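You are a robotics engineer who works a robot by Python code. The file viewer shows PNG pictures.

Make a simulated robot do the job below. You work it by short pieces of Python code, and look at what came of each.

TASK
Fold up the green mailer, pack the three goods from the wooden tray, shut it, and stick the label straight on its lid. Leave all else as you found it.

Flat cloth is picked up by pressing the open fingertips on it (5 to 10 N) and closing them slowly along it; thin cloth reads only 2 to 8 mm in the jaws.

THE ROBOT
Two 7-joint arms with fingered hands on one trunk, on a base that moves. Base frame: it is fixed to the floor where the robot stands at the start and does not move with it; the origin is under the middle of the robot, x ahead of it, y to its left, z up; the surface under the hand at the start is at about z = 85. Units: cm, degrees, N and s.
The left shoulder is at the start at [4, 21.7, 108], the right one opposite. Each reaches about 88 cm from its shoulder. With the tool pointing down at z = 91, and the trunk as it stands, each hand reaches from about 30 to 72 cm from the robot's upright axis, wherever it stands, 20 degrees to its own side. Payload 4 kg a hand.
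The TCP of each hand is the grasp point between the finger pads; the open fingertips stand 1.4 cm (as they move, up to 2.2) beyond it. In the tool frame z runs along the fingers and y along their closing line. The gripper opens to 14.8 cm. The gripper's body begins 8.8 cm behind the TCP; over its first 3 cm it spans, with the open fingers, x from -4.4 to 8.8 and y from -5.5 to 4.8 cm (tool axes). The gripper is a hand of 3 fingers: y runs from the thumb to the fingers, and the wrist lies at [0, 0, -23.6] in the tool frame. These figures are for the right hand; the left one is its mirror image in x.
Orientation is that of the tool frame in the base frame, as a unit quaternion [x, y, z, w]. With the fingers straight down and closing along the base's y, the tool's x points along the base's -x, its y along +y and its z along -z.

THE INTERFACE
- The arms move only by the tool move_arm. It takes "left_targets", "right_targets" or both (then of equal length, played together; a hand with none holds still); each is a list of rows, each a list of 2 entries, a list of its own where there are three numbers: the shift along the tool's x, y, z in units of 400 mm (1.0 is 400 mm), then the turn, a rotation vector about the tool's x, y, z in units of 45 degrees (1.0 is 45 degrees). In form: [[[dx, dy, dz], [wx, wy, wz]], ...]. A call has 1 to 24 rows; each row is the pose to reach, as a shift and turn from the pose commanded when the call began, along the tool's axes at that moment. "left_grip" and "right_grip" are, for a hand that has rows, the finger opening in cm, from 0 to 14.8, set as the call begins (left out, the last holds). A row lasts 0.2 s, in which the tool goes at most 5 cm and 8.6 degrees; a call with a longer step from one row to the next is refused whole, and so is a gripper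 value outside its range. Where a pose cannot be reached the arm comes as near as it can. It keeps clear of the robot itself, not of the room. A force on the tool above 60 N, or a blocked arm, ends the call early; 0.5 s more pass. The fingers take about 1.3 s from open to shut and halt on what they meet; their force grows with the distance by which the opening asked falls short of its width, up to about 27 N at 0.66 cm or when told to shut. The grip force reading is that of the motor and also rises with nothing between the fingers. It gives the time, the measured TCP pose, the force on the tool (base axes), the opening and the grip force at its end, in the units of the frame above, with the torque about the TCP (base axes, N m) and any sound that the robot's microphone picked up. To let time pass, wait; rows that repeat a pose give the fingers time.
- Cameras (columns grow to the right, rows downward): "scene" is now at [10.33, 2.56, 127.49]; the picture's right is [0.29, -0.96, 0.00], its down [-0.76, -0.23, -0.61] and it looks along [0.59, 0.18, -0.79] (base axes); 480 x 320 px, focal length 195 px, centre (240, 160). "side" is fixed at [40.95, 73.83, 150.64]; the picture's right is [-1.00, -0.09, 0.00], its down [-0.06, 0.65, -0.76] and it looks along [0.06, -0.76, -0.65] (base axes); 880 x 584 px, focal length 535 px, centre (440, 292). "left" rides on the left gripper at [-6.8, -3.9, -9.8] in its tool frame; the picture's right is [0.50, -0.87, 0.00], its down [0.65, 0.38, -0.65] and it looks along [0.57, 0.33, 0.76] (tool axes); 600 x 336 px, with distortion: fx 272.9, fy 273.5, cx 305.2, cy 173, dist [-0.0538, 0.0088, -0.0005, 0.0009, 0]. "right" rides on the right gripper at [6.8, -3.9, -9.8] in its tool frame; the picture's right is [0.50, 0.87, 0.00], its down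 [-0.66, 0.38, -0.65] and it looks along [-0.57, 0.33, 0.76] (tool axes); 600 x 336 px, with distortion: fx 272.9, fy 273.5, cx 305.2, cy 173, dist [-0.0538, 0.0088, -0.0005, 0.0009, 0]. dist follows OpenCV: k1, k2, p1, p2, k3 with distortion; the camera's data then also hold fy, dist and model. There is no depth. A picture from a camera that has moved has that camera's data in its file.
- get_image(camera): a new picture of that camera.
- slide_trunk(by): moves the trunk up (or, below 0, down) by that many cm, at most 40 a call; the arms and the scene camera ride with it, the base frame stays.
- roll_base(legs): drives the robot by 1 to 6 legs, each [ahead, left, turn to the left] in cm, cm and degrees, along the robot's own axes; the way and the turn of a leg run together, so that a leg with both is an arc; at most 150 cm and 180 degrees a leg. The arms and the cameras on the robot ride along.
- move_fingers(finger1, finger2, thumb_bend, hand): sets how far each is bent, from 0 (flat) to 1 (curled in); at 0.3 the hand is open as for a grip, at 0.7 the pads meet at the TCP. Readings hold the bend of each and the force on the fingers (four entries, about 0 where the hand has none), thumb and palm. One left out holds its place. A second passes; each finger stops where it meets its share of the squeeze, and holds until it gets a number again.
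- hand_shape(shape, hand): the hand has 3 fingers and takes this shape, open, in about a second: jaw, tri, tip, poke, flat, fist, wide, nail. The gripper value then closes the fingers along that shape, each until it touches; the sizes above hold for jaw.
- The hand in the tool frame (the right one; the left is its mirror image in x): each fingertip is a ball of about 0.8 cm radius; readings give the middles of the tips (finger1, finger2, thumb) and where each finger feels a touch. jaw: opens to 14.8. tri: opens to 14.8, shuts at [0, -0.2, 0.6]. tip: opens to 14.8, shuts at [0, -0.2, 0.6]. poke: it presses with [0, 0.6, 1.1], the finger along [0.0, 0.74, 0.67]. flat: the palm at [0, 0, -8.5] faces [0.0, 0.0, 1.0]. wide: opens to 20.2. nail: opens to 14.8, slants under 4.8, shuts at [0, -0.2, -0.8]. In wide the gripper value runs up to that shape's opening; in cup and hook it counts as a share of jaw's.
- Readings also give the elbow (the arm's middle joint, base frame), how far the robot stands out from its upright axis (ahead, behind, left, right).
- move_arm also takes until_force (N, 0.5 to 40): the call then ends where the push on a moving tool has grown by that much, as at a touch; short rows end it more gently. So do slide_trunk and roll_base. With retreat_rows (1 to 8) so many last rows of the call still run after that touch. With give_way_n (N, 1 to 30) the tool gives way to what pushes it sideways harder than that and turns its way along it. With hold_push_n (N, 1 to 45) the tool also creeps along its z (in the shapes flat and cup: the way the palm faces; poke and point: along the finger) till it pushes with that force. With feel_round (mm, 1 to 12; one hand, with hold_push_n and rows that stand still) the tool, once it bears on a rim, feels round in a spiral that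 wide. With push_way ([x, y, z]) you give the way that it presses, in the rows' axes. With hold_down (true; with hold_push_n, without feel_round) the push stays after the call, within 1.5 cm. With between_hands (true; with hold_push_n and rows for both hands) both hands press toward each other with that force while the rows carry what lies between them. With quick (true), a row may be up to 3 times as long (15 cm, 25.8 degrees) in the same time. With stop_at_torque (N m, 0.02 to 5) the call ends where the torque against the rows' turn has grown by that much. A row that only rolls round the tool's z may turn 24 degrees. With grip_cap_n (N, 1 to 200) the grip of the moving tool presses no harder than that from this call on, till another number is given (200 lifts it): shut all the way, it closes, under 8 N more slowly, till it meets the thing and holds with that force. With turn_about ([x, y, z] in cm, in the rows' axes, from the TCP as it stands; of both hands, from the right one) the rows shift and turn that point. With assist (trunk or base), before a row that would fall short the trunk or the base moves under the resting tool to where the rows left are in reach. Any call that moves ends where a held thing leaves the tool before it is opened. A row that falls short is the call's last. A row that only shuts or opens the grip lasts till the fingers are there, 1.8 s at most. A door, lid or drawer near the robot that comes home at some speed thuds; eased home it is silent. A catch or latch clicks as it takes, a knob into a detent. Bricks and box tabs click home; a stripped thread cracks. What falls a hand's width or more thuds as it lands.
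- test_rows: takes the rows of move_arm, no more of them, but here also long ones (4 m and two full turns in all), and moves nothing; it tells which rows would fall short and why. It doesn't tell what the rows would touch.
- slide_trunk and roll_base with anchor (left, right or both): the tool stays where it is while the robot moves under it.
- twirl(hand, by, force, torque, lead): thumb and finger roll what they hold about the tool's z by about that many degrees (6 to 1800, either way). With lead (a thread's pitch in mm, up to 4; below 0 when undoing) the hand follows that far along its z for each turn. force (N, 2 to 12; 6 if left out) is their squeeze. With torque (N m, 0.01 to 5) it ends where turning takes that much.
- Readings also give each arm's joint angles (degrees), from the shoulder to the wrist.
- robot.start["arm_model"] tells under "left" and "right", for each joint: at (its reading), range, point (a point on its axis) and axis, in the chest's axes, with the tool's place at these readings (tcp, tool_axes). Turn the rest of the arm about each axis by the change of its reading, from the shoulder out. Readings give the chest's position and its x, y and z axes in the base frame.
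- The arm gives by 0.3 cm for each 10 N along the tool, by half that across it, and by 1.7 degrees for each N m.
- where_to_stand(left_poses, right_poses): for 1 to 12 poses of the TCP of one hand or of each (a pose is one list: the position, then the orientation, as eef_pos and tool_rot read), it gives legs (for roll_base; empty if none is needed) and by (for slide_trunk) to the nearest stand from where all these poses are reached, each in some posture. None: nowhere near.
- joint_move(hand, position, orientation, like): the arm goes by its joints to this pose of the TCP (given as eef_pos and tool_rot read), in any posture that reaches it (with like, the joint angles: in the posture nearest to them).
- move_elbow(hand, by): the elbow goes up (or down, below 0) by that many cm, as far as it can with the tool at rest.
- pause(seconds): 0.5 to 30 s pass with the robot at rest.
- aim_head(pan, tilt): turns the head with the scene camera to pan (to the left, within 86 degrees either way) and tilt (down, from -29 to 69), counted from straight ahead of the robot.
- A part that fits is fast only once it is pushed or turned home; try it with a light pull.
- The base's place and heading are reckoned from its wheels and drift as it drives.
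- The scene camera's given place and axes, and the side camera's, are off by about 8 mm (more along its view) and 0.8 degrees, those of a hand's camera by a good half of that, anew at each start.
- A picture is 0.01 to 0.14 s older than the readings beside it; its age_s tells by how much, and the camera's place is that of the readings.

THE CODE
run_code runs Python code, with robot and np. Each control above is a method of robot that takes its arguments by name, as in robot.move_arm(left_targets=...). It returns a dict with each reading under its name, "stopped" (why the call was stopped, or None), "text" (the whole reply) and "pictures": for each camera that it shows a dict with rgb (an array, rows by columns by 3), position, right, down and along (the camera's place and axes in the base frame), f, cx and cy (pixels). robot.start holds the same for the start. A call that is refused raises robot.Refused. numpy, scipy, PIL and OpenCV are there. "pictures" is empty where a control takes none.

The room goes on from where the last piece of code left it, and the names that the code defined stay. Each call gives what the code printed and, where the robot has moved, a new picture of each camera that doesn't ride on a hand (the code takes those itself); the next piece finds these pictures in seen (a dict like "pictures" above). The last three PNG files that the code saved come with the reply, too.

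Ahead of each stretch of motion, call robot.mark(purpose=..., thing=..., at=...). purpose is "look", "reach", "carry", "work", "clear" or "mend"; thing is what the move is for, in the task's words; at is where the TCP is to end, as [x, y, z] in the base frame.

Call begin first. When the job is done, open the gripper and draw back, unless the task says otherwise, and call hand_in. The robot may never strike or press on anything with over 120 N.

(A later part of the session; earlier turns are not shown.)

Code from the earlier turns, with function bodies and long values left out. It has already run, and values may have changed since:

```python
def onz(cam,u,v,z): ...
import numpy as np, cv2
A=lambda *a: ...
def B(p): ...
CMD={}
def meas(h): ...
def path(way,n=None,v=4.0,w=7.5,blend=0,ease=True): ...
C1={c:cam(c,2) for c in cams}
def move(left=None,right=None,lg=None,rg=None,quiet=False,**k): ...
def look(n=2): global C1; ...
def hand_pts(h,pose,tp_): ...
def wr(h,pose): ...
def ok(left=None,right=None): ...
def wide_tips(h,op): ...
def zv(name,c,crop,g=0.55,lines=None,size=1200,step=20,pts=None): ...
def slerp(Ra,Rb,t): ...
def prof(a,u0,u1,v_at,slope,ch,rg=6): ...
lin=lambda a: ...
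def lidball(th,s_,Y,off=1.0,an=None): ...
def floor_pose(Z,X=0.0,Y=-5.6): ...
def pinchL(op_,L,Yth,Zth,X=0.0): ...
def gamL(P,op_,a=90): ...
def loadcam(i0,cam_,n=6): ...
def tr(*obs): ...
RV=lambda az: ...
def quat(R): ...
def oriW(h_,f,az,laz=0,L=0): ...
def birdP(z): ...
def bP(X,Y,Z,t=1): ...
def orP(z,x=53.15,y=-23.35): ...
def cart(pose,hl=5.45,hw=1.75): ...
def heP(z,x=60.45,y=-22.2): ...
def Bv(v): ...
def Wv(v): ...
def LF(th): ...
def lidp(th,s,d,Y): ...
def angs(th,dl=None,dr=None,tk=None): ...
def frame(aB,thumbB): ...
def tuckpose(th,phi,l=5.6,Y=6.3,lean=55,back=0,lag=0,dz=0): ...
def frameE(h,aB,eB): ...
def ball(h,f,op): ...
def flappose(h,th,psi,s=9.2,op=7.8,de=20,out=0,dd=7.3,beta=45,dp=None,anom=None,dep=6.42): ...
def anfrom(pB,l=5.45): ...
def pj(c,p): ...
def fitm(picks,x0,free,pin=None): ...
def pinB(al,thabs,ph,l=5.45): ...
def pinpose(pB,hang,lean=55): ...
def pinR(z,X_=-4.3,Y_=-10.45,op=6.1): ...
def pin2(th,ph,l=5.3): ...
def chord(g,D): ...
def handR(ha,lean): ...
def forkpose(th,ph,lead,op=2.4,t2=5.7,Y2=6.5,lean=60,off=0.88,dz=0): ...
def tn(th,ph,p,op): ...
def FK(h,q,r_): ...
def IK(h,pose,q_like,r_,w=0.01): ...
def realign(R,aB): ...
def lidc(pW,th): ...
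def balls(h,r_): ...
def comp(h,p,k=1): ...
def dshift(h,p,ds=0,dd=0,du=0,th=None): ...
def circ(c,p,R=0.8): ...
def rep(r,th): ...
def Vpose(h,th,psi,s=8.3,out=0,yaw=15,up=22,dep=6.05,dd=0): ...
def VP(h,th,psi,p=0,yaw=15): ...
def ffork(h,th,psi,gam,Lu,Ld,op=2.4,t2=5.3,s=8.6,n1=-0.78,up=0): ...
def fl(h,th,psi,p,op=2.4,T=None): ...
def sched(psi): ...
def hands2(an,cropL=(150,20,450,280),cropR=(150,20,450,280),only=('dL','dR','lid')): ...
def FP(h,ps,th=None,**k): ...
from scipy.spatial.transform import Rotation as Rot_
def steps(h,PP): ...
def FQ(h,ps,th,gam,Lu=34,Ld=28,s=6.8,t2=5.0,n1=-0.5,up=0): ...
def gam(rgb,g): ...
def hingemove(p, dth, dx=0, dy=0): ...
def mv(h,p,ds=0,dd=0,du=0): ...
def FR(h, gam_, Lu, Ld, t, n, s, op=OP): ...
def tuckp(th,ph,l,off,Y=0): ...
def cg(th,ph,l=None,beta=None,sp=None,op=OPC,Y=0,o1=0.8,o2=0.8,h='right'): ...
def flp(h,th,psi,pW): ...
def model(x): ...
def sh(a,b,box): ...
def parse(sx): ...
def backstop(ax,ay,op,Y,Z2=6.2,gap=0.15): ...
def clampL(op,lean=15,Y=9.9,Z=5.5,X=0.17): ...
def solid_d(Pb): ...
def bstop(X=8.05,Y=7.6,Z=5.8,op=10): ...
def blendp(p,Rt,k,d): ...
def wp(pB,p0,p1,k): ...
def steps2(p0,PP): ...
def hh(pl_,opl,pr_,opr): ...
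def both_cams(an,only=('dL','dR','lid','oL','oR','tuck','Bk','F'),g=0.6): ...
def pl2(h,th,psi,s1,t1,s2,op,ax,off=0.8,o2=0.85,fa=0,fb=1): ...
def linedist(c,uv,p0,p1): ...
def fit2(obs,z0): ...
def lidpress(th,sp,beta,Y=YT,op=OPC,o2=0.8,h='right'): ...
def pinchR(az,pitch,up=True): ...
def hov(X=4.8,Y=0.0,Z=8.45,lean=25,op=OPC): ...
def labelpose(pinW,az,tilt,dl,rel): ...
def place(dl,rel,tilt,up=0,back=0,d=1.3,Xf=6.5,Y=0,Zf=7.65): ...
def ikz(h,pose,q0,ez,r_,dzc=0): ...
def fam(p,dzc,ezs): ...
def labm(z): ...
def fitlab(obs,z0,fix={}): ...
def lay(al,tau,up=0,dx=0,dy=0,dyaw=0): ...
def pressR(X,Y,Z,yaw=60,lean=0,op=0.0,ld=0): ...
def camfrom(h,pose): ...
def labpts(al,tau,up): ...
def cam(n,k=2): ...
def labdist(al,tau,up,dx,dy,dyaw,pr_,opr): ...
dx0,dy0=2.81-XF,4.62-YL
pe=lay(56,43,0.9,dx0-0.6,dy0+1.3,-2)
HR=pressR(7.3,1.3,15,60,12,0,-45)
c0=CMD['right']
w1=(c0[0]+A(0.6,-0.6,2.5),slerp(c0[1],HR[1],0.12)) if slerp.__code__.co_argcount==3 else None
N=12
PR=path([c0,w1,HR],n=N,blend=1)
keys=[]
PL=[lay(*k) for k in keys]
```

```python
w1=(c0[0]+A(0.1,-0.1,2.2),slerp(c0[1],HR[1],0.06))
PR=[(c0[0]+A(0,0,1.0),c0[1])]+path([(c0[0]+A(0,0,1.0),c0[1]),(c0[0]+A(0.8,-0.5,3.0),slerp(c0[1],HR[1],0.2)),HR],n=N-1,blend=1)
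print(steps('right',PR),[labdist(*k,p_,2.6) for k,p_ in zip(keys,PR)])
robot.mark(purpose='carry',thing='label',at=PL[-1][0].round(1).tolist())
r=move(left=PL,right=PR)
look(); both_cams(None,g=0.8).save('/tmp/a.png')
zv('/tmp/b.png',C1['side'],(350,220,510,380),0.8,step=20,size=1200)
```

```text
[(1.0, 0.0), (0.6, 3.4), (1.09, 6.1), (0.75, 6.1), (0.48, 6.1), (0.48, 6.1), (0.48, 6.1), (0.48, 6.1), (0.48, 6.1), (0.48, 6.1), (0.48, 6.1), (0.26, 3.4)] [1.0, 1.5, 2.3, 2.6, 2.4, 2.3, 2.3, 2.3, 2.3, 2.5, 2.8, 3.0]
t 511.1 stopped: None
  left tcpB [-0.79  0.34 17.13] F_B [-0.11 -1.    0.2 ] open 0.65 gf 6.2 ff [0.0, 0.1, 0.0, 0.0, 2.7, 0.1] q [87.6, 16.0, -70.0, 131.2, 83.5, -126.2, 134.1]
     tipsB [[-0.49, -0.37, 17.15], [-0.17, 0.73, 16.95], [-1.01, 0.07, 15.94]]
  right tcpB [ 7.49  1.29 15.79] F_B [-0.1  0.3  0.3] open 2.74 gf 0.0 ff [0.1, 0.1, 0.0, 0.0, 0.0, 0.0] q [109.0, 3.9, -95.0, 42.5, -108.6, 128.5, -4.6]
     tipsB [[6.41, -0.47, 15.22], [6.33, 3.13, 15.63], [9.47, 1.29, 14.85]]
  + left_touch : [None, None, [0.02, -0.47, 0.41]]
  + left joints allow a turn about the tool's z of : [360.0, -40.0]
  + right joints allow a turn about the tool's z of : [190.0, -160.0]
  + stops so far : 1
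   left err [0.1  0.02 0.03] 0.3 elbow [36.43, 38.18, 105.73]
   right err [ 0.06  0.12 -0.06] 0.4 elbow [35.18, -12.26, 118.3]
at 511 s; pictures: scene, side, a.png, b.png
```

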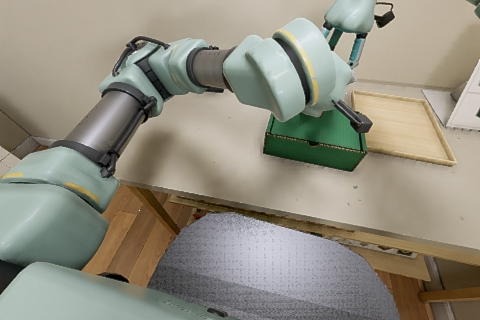

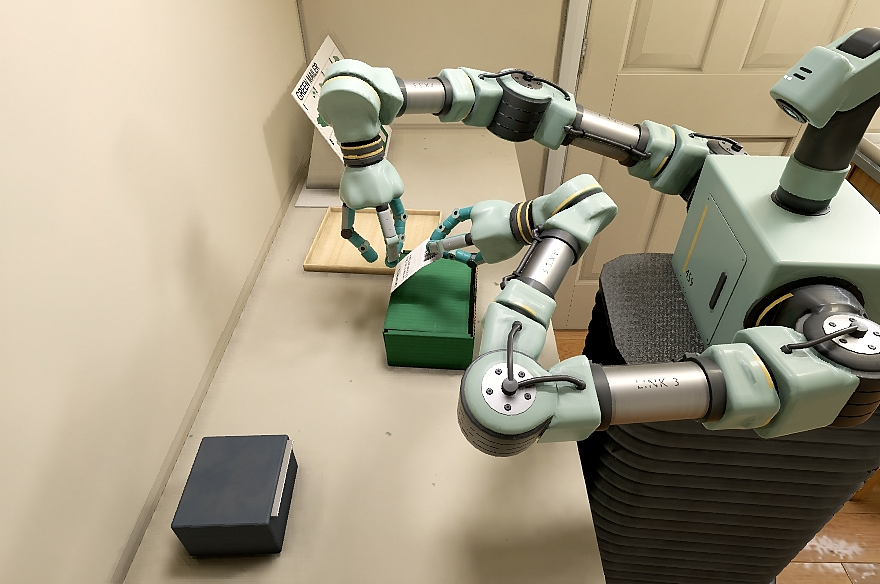

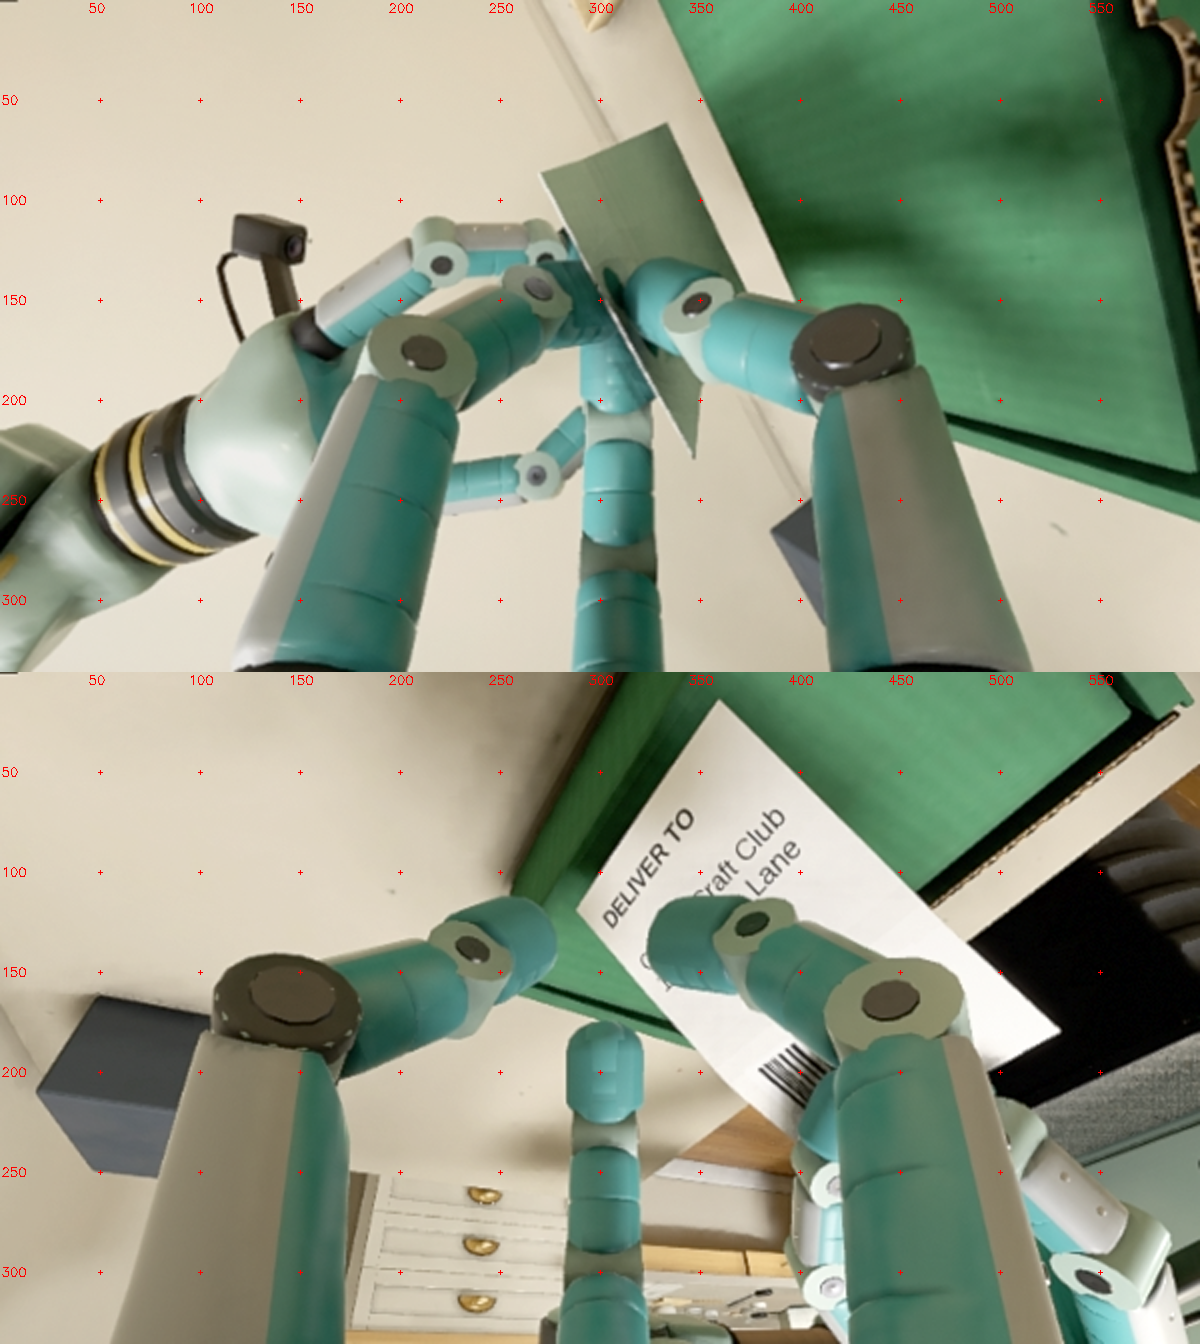

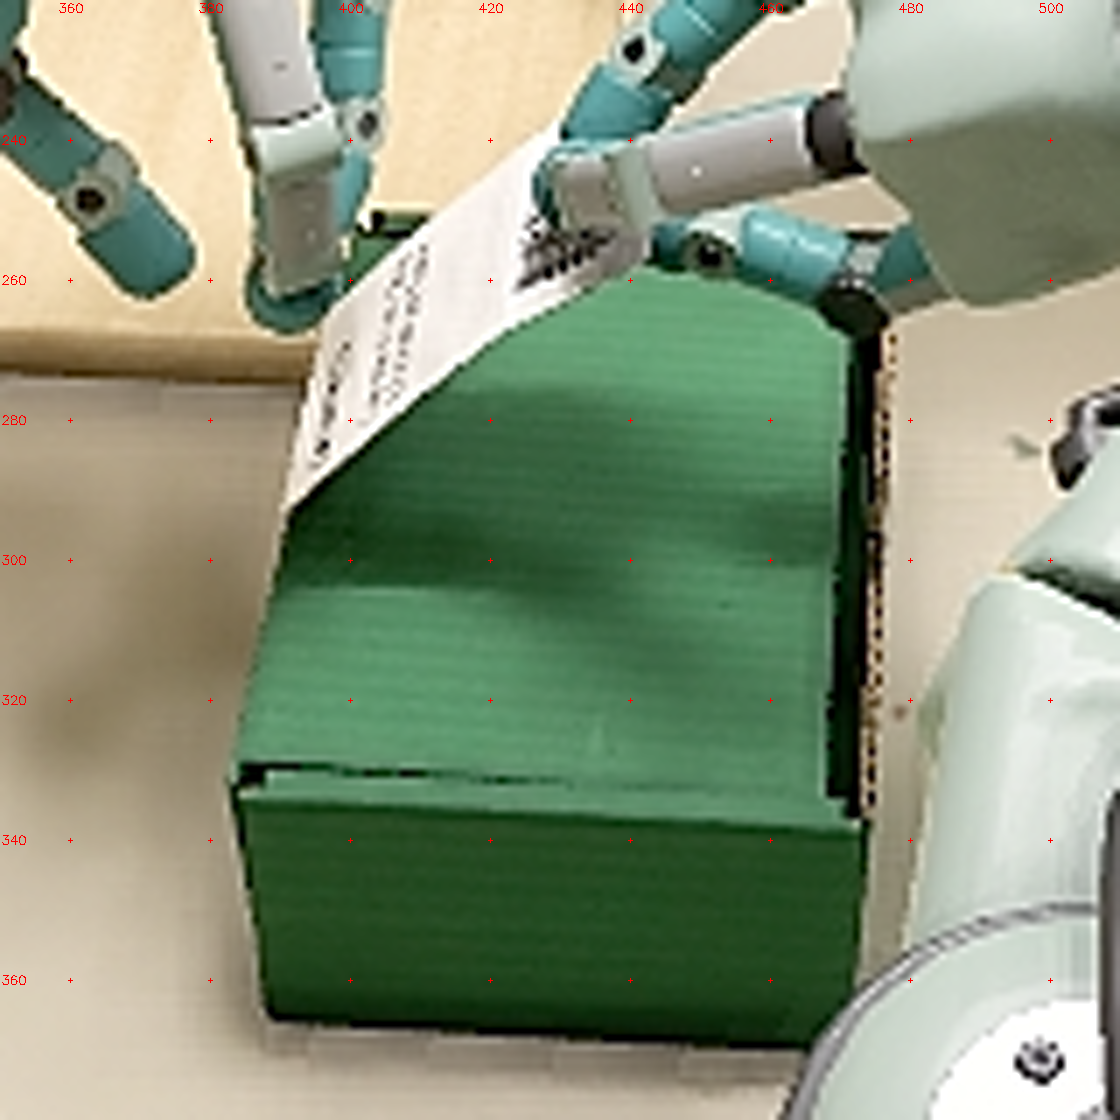

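```python
zv('/tmp/a.png',C1['right'],(240,0,420,200),0.9,step=20,size=1200)
zv('/tmp/b.png',C1['right'],(420,0,600,200),0.9,step=20,size=1200)
zv('/tmp/c.png',C1['left'],(250,40,420,240),0.9,step=20,size=1200)
```

```text
at 511 s; pictures: a.png, b.png, c.png
```

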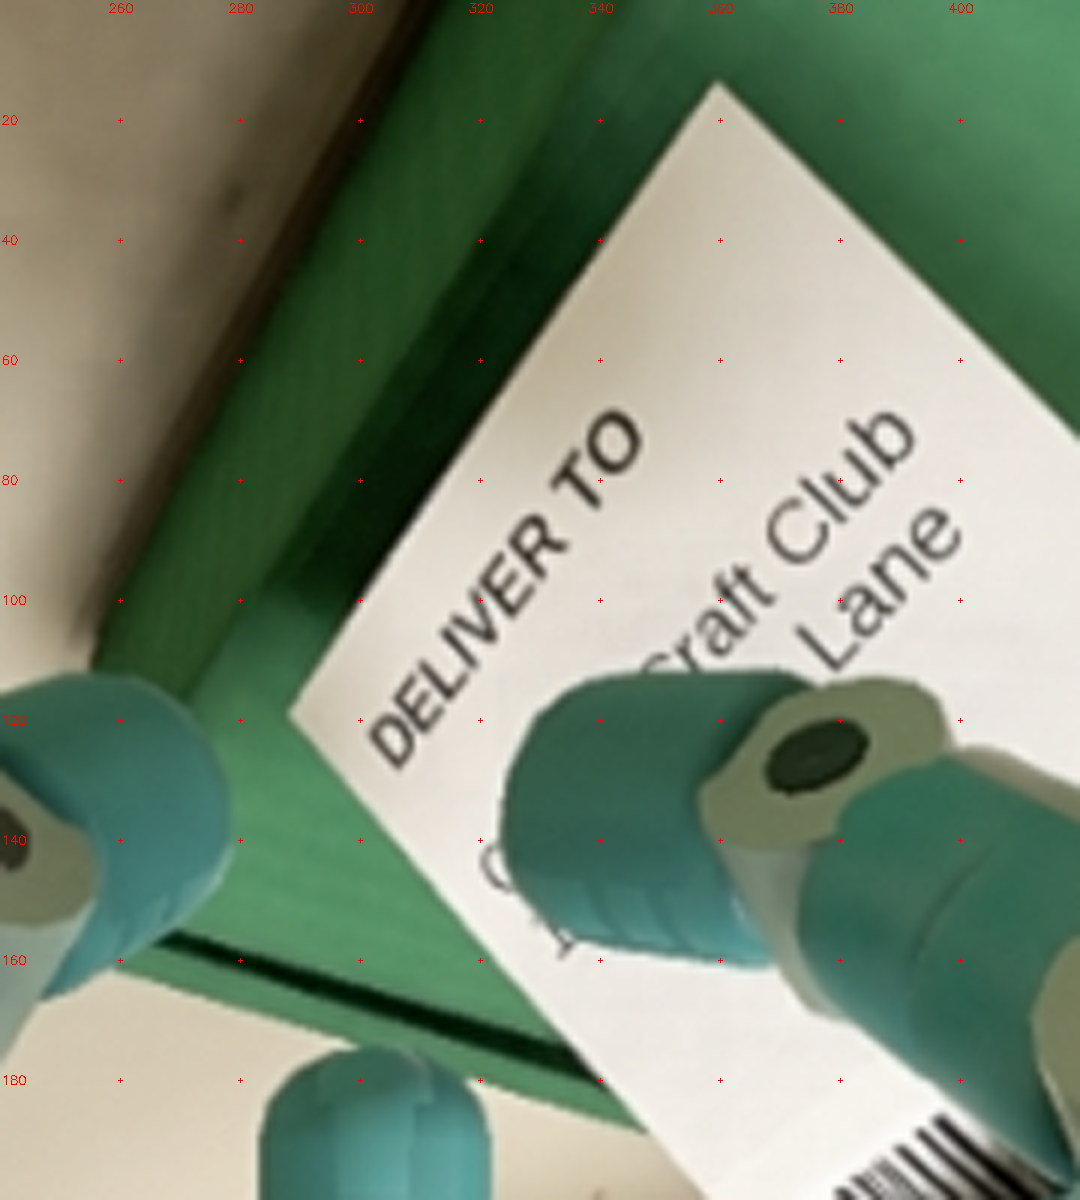

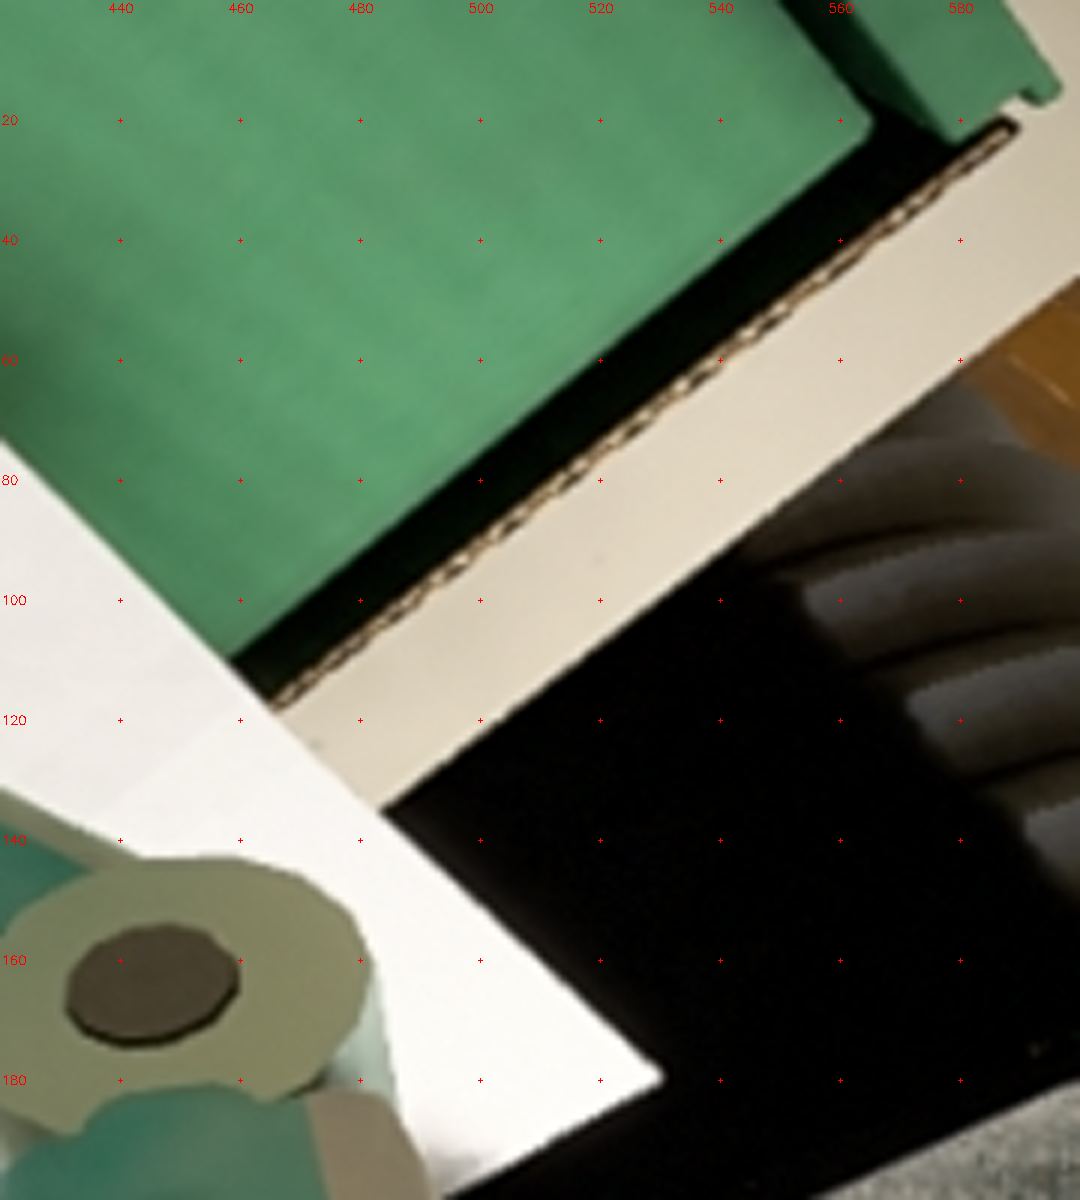

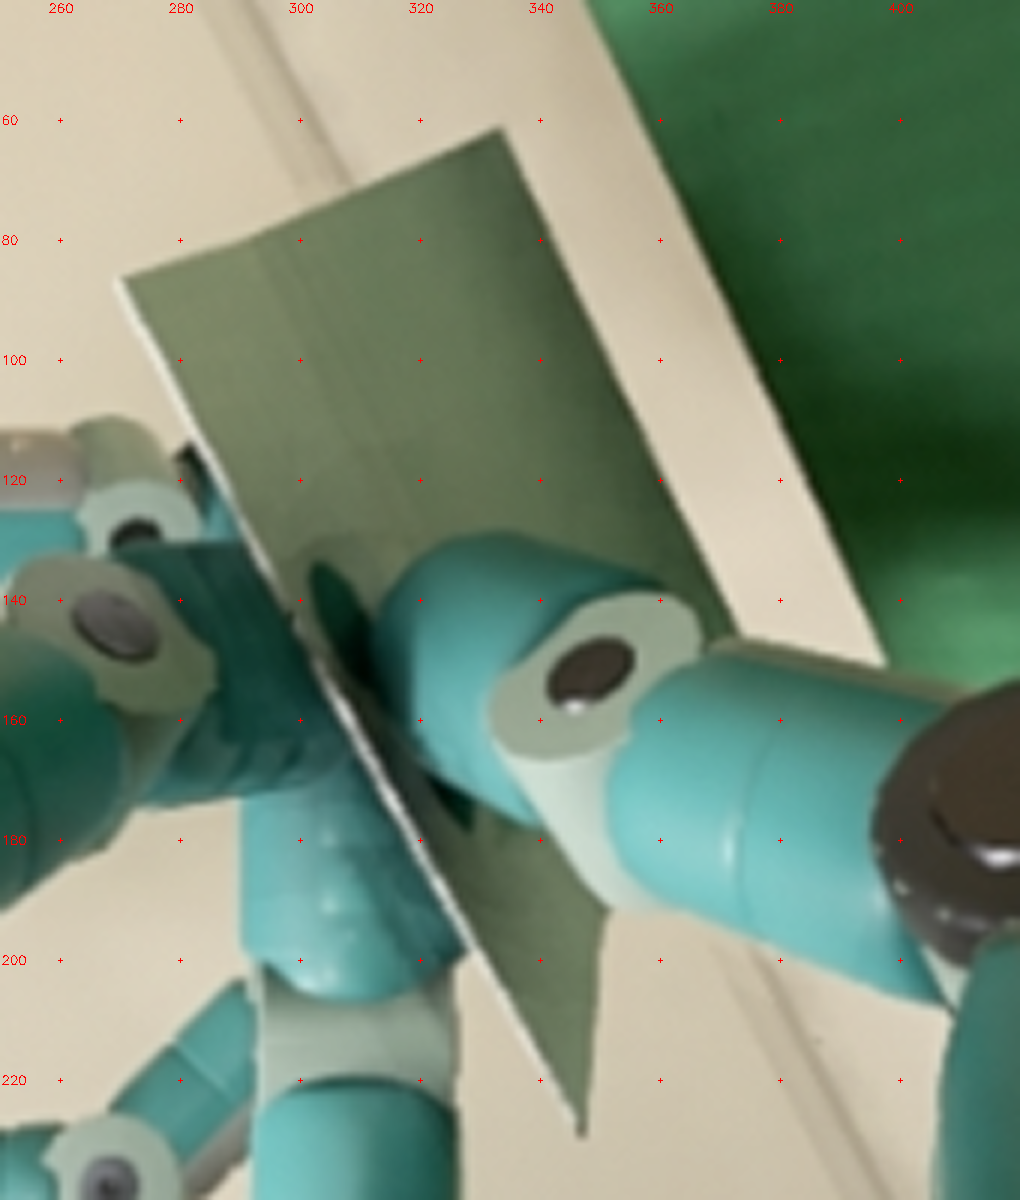

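```python
Lc,Rc,Sd=C1['left'],C1['right'],C1['side']
obs=[(Lc,'nR',(269.7,86.2)),(Lc,'nL',(347,229.3)),(Lc,'fR',(333.3,61.2)),(Lc,'hR',(291,80)),(Rc,'fR',(359.5,13.3)),(Rc,'fL',(287.7,118.8)),(Rc,'nR',(531,179.8)),(Sd,'fL',(391,292.7)),(Sd,'nL',(442.7,256.5))]
zl=fitlab(obs,[46,5,102,0,36,14,0,3.85],{7:3.85}); M=labm(zl)
print({k:B(M[k]).round(2).tolist() for k in ('n','h','f','fL','fR','nL','nR')})
zl2=fitlab([o for o in obs if o[0] is not Lc],zl,{7:3.85}); M2=labm(zl2); print({k:B(M2[k]).round(2).tolist() for k in ('n','h','f','fL','fR')})
for nm,c_,pts_,z_ in [('R rear top',Rc,[(341,0),(308,60),(272,114)],92.55),('R lid front',Rc,[(565.5,20.5),(520,57.5),(458,109.5)],92.45),('R front wall',Rc,[(588,21),(520,73),(466,117)],92.45),('R lid right',Rc,[(549,0),(565.5,20)],92.45),('R lid left',Rc,[(271,154.5),(334,175.5)],92.5),
   ('L rear',Lc,[(347,40),(370,90),(397.5,150)],92.55),('side',Sd,[(473.5,337),(383.3,332),(401.5,250.5)],92.45)]:
    print(nm,[B(onz(c_,u,v,z_)).round(2).tolist() for u,v in pts_])
print(tr((Lc,(333.3,61.2)),(Rc,(359.5,13.3))), tr((Lc,(269.7,86.2)),(Rc,(531,179.8))))
```

```text
lab [ 45.93   4.92 102.14   1.24  32.22  14.45   0.72   3.85] res [-0.06, -0.11, 0.01, 0.02, -0.01, -0.06, -0.07, -0.1, 0.03, 0.09, 0.08, 0.13, 0.1, 0.07, -0.24, 0.2, -0.09, 0.17]
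{'n': [-1.62, 0.07, 17.14], 'h': [1.64, 0.12, 15.09], 'f': [6.9, 0.22, 9.51], 'fL': [6.87, 4.08, 9.55], 'fR': [6.93, -3.64, 9.47], 'nL': [-1.65, 3.93, 17.18], 'nR': [-1.59, -3.79, 17.1]}
lab [ 46.     4.83 102.14   1.59  28.42  20.01   0.13   3.85] res [0.03, 0.03, 0.13, 0.11, 0.17, -0.01, -0.21, 0.14, -0.11, 0.14]
{'n': [-1.55, -0.02, 17.14], 'h': [1.83, 0.05, 15.3], 'f': [6.92, 0.16, 9.57], 'fL': [6.84, 4.02, 9.57], 'fR': [7.0, -3.7, 9.56]}
R rear top [[7.52, -3.3, 7.55], [7.29, 0.59, 7.55], [7.44, 5.63, 7.55]]
R lid front [[-5.28, -9.49, 7.45], [-5.24, -6.61, 7.45], [-5.33, -1.55, 7.45]]
R front wall [[-6.64, -10.27, 7.45], [-6.51, -5.97, 7.45], [-6.65, -1.38, 7.45]]
R lid right [[-3.02, -9.48, 7.45], [-5.24, -9.5, 7.45]]
R lid left [[5.57, 9.87, 7.5], [-1.31, 9.93, 7.5]]
L rear [[7.05, -4.51, 7.55], [7.03, -0.18, 7.55], [6.94, 5.57, 7.55]]
side [[-6.98, 10.83, 7.45], [6.98, 10.76, 7.45], [6.99, -10.91, 7.45]]
(array([54.56,  1.28, 94.44]), [0.04, 0.04]) (array([ 46.08,   1.12, 102.07]), [0.05, 0.05])
at 511 s; pictures: none, as the robot has not moved
```

```python
m=meas('left'); TAB=dict(h=m[1].T@(M['h']-m[0]),R=m[1].T@M['R1']); print(TAB)
XF=6.45; YL=0.1
def lowL(pose,op):
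    nm_,Q_,R_=hand_pts('left',pose,wide_tips('left',op)); Bq=np.array([B(q_) for q_ in Q_])
    ins=(Bq[:,0]>-7.0-R_*0.5)
    i=np.argmin(np.where(ins,Bq[:,2]-R_,99)); return round(float(Bq[i,2]-R_[i]-7.55),2),nm_[i],Bq[i].round(1).tolist()
for tau in (40,44,48,52,56):
    p=lay(1,tau); print(tau,'hand pitch',round(np.degrees(np.arcsin(-p[1][2,2])),1),round(wr('left',p),1),lowL(p,0.65),[B(p[0]+p[1]@ball('left',f_,0.65)).round(1).tolist() for f_ in range(3)])
    print('   ',[(X_,op_,hh(p,0.3,pressR(X_,0,8.35,60,0),op_)) for X_ in (2.3,2.8,3.2) for op_ in (0,1.5,2.6)])
```

```text
{'h': array([ 0.86, -0.46,  3.02]), 'R': array([[ 0.35,  0.94,  0.  ],
       [-0.01,  0.  ,  1.  ],
       [ 0.94, -0.35,  0.01]])}
40 hand pitch 36.6 32.0 (-0.02, 'f2_dist', [-5.6, 0.6, 8.4]) [[-2.6, -0.9, 10.2], [-2.0, 1.0, 9.8], [-3.4, 0.0, 8.7]]
    [(2.3, 0, 1.3), (2.3, 1.5, 1.1), (2.3, 2.6, 1.0), (2.8, 0, 1.8), (2.8, 1.5, 1.6), (2.8, 2.6, 1.5), (3.2, 0, 2.2), (3.2, 1.5, 2.0), (3.2, 2.6, 1.9)]
44 hand pitch 40.2 33.1 (0.29, 'f2_dist', [-5.5, 0.6, 8.7]) [[-2.4, -0.9, 10.3], [-1.9, 1.0, 9.8], [-3.3, 0.0, 8.8]]
    [(2.3, 0, 1.1), (2.3, 1.5, 0.9), (2.3, 2.6, 0.8), (2.8, 0, 1.6), (2.8, 1.5, 1.3), (2.8, 2.6, 1.3), (3.2, 0, 1.9), (3.2, 1.5, 1.7), (3.2, 2.6, 1.6)]
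48 hand pitch 43.7 34.3 (0.59, 'f2_dist', [-5.4, 0.6, 9.0]) [[-2.2, -0.9, 10.4], [-1.8, 1.0, 9.9], [-3.2, 0.0, 9.0]]
    [(2.3, 0, 0.8), (2.3, 1.5, 0.6), (2.3, 2.6, 0.5), (2.8, 0, 1.3), (2.8, 1.5, 1.1), (2.8, 2.6, 1.0), (3.2, 0, 1.7), (3.2, 1.5, 1.5), (3.2, 2.6, 1.4)]
52 hand pitch 47.1 35.7 (0.88, 'f2_dist', [-5.3, 0.6, 9.3]) [[-2.0, -0.9, 10.5], [-1.6, 1.0, 9.9], [-3.1, 0.0, 9.1]]
    [(2.3, 0, 0.5), (2.3, 1.5, 0.3), (2.3, 2.6, 0.2), (2.8, 0, 1.0), (2.8, 1.5, 0.8), (2.8, 2.6, 0.7), (3.2, 0, 1.4), (3.2, 1.5, 1.2), (3.2, 2.6, 1.1)]
56 hand pitch 50.5 37.1 (1.08, 'f2_tip', [-3.2, 0.1, 9.5]) [[-1.8, -0.9, 10.5], [-1.4, 1.0, 9.9], [-3.0, 0.0, 9.3]]
    [(2.3, 0, 0.3), (2.3, 1.5, 0.0), (2.3, 2.6, -0.1), (2.8, 0, 0.7), (2.8, 1.5, 0.5), (2.8, 2.6, 0.4), (3.2, 0, 1.1), (3.2, 1.5, 0.9), (3.2, 2.6, 0.8)]
at 511 s; pictures: none, as the robot has not moved
```

```python
keys=[(46.7,32.2,1.2),(46.7,32.4,0.45),(45.5,33,0.02),(40,35,0),(33,37.5,0),(26,40,0),(19,42.5,0),(12,44.5,0),(6,46,0),(2.5,46.8,0),(1.5,47,0)]
PL=[lay(*k) for k in keys]
print(steps('left',PL),ok(left=PL),[round(wr('left',p_),1) for p_ in PL],[lowL(p_,0.65)[0] for p_ in PL[-3:]],[hh(p_,0.3,CMD['right'],2.6) for p_ in PL[::3]])
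robot.mark(purpose='carry',thing='label',at=PL[-1][0].round(1).tolist())
r=move(left=PL,until_force=6)
look(); both_cams(None,g=0.8).save('/tmp/a.png')
zv('/tmp/b.png',C1['side'],(350,220,510,380),0.8,step=20,size=1200)
```

```text
[(0.79, 0.7), (0.74, 0.2), (0.52, 0.6), (0.64, 2.0), (0.79, 2.5), (0.8, 2.5), (0.81, 2.5), (0.84, 2.0), (0.74, 1.5), (0.44, 0.8), (0.13, 0.2)] OK [np.float64(32.8), np.float64(32.7), np.float64(32.7), np.float64(32.7), np.float64(32.8), np.float64(33.0), np.float64(33.3), np.float64(33.6), np.float64(33.8), np.float64(34.0), np.float64(34.0)] [1.1, 0.7, 0.58] [4.6, 5.3, 6.8, 7.6]
t 514.7 stopped: None
  left tcpB [-3.06  0.33 10.47] F_B [-0.4 -0.3 -0.1] open 0.65 gf 6.2 ff [0.0, 0.0, 0.0, 0.0, 2.6, 0.0] q [82.8, 17.3, -70.3, 129.9, 89.8, -121.1, 134.8]
     tipsB [[-2.76, -0.38, 10.43], [-2.5, 0.72, 10.13], [-3.58, 0.06, 9.38]]
  + left_touch : [None, None, [0.01, -0.52, 0.58]]
  + left joints allow a turn about the tool's z of : [300.0, -30.0]
  + stops so far : 1
   left err [-0.07 -0.02  0.08] 0.2 elbow [36.11, 38.68, 102.93]
at 515 s; pictures: scene, side, a.png, b.png
```

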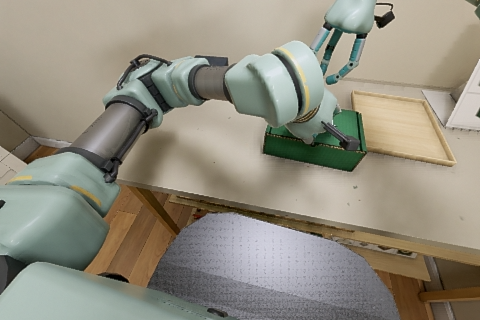

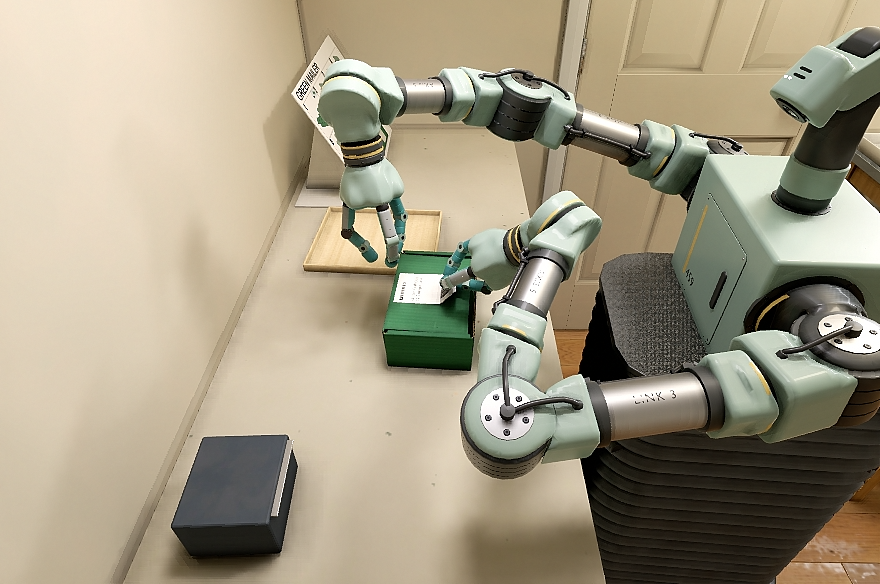

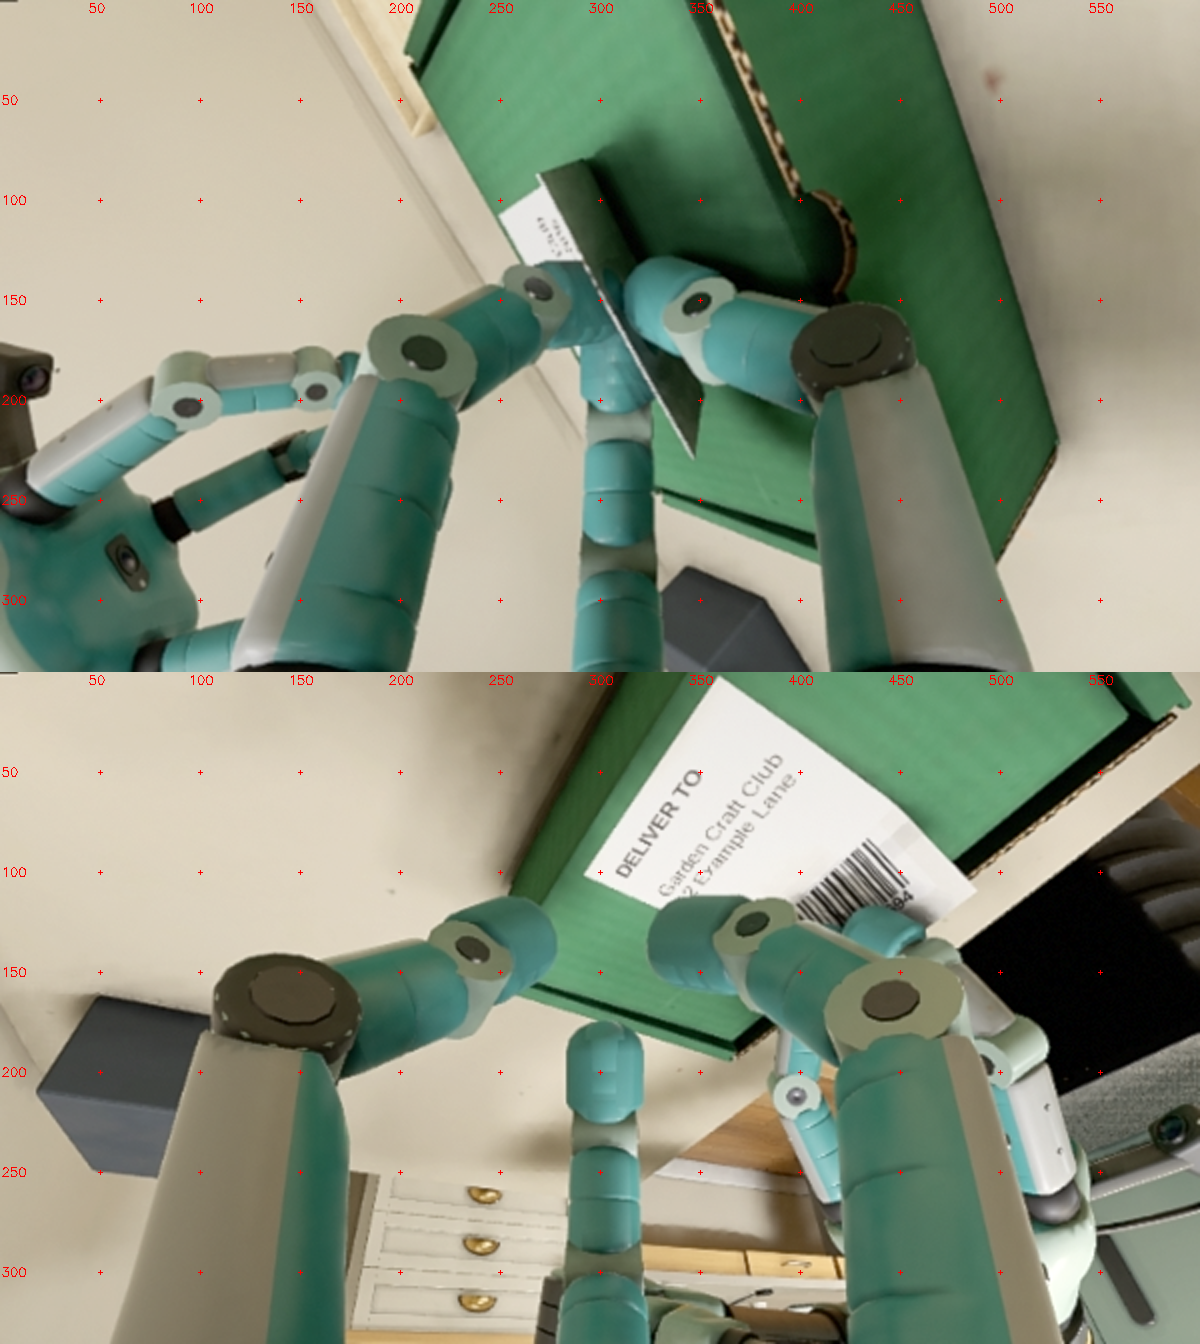

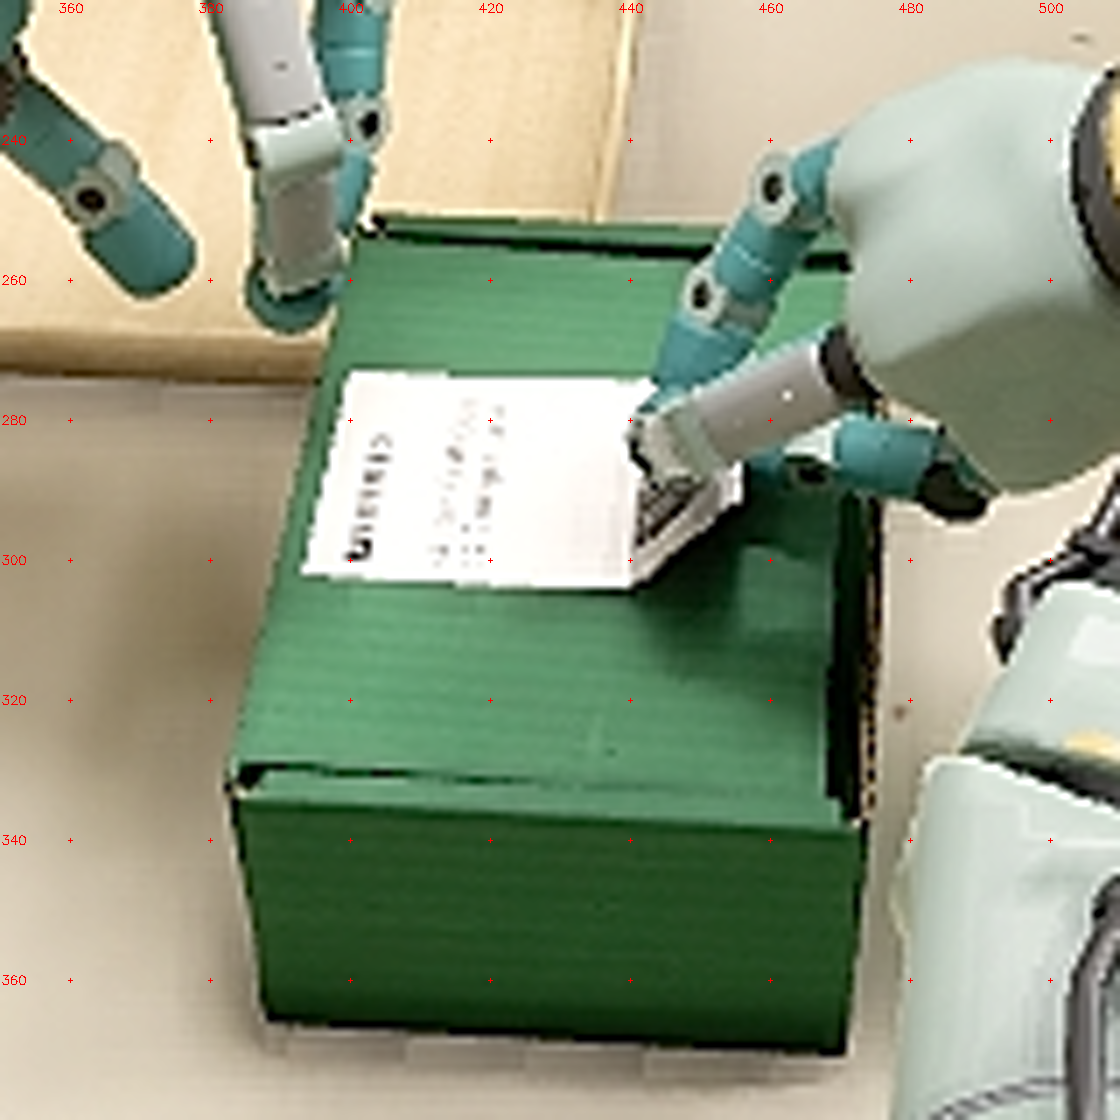

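```python
Lc,Rc,Sd=C1['left'],C1['right'],C1['side']
for nm,c_,pts_,z_ in [('R label fL,fR,hR,left edge',Rc,[(291.7,101.3),(358,1.5),(446,62),(335,116)],92.6),('R rear top',Rc,[(341,0),(308,60),(272,114)],92.55),('R front wall',Rc,[(588,21),(520,73)],92.45),
   ('side label fL fR hL',Sd,[(393,302),(400,273),(440,304)],92.6),('side',Sd,[(473.5,337),(383.3,332)],92.45),('L fR',Lc,[(249,107.5)],92.6)]:
    print(nm,[B(onz(c_,u,v,z_)).round(2).tolist() for u,v in pts_])
zv('/tmp/a.png',C1['right'],(240,0,500,200),0.9,step=20,size=1300)
PP=pressR(2.6,0.1,8.35,60,0)
print([B(PP[0]+PP[1]@ball('right',f_,2.7)).round(2).tolist() for f_ in range(3)], hh(CMD['left'],0.3,PP,2.7))
```

```text
R label fL,fR,hR,left edge [[6.7, 3.88, 7.6], [6.68, -3.71, 7.6], [-0.79, -3.77, 7.6], [3.1, 3.55, 7.6]]
R rear top [[7.52, -3.3, 7.55], [7.29, 0.59, 7.55], [7.44, 5.63, 7.55]]
R front wall [[-6.64, -10.25, 7.45], [-6.51, -5.96, 7.45]]
side label fL fR hL [[6.46, 3.81, 7.6], [6.34, -3.97, 7.6], [-1.29, 3.74, 7.6]]
side [[-6.98, 10.83, 7.45], [6.98, 10.76, 7.45]]
L fR [[6.49, -3.77, 7.6]]
[[1.52, -1.76, 8.35], [1.52, 1.96, 8.35], [4.75, 0.1, 8.35]] 0.9
at 515 s; pictures: a.png
```

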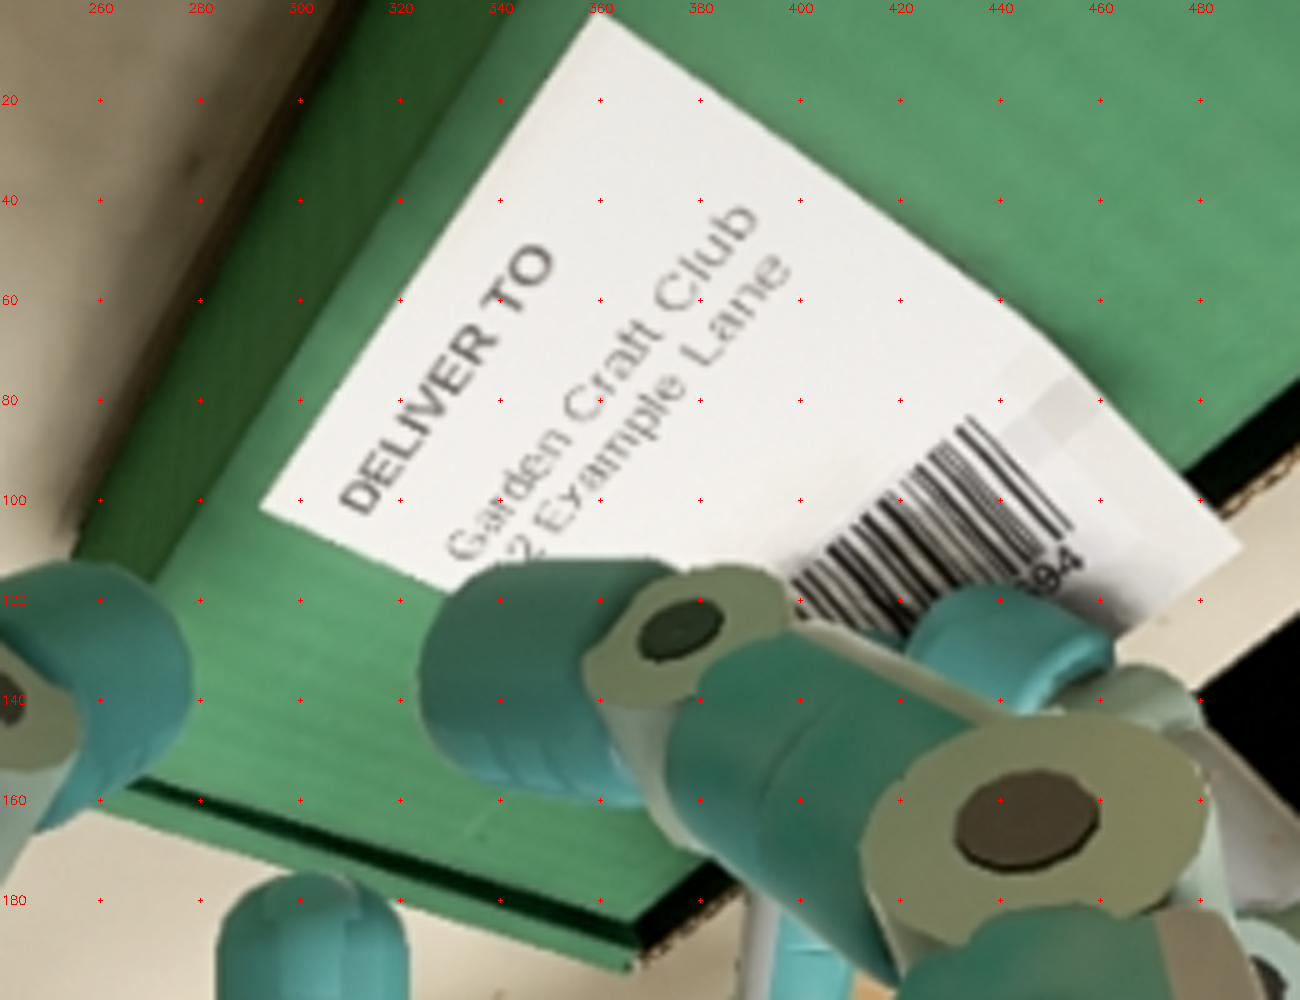

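```python
def tri3(X,Y,Z,lean=-3): return pressR(X,Y,Z,60,lean,0,0)
c0=CMD['right']
PR=path([c0,pressR(4.2,0.3,11.5,60,2,0,0),tri3(2.9,0.1,9.0)],n=6,blend=1)+[tri3(2.9,0.1,z_) for z_ in (8.6,8.3,8.1,7.95,7.8,7.65,7.5,7.35,7.2)]
print(steps('right',PR),ok(right=PR),[hh(CMD['left'],0.3,p_,2.7) for p_ in PR[::2]])
robot.mark(purpose='work',thing='label',at=PR[-3][0].round(1).tolist())
r=move(right=PR,until_force=16)
print(r['right_touch'],r['right_finger forces'],r['left_ft_force'],r['left_finger forces'])
look(); both_cams(None,g=0.8).save('/tmp/a.png')
zv('/tmp/b.png',C1['side'],(350,220,510,380),0.8,step=20,size=1200)
```

```text
[(0.77, 1.7), (1.4, 3.1), (1.4, 3.1), (1.53, 3.0), (1.65, 2.9), (0.91, 1.6), (0.4, 0.0), (0.3, 0.0), (0.2, 0.0), (0.15, 0.0), (0.15, 0.0), (0.15, 0.0), (0.15, 0.0), (0.15, 0.0), (0.15, 0.0)] OK [6.9, 4.3, 1.7, 1.0, 0.9, 0.8, 0.8, 0.8]
t 520.4 stopped: stopped in row 15 (right hand): the force on the tool changed by as much as was asked; the commanded pose now lies on the row's line, as far along as the tool got
  right tcpB [2.77 0.25 9.07] F_B [0.2 0.4 2.7] open 2.58 gf 0.0 ff [1.4, 1.9, 0.1, 0.1, 0.0, 0.0] q [103.2, 15.3, -89.1, 82.5, -119.7, 116.3, 28.3]
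     tipsB [[1.69, -1.59, 8.4], [1.72, 2.1, 8.45], [4.9, 0.14, 8.55]]
  + left_touch : [None, None, [0.08, -0.48, 0.57]]
  + right_touch : [[1.54, 1.54, 1.51], [-1.46, 1.36, 1.54], None]
  + right joints allow a turn about the tool's z of : [170.0, -200.0]
  + stops so far : 1
  + stopped in row 15 (right hand) : the force on the tool changed by as much as was asked; the commanded pose now lies on the row's line, as far along as the tool got
   right err [-0.08  0.15  1.  ] 0.2 elbow [35.2, -19.31, 114.23]
[[1.54, 1.54, 1.51], [-1.46, 1.36, 1.54], None] [1.4, 1.9, 0.1, 0.1, 0.0, 0.0] [1.2, -1.2, -2.7] [0.0, 0.1, 0.0, 0.0, 2.7, 0.0]
at 521 s; pictures: scene, side, a.png, b.png
```

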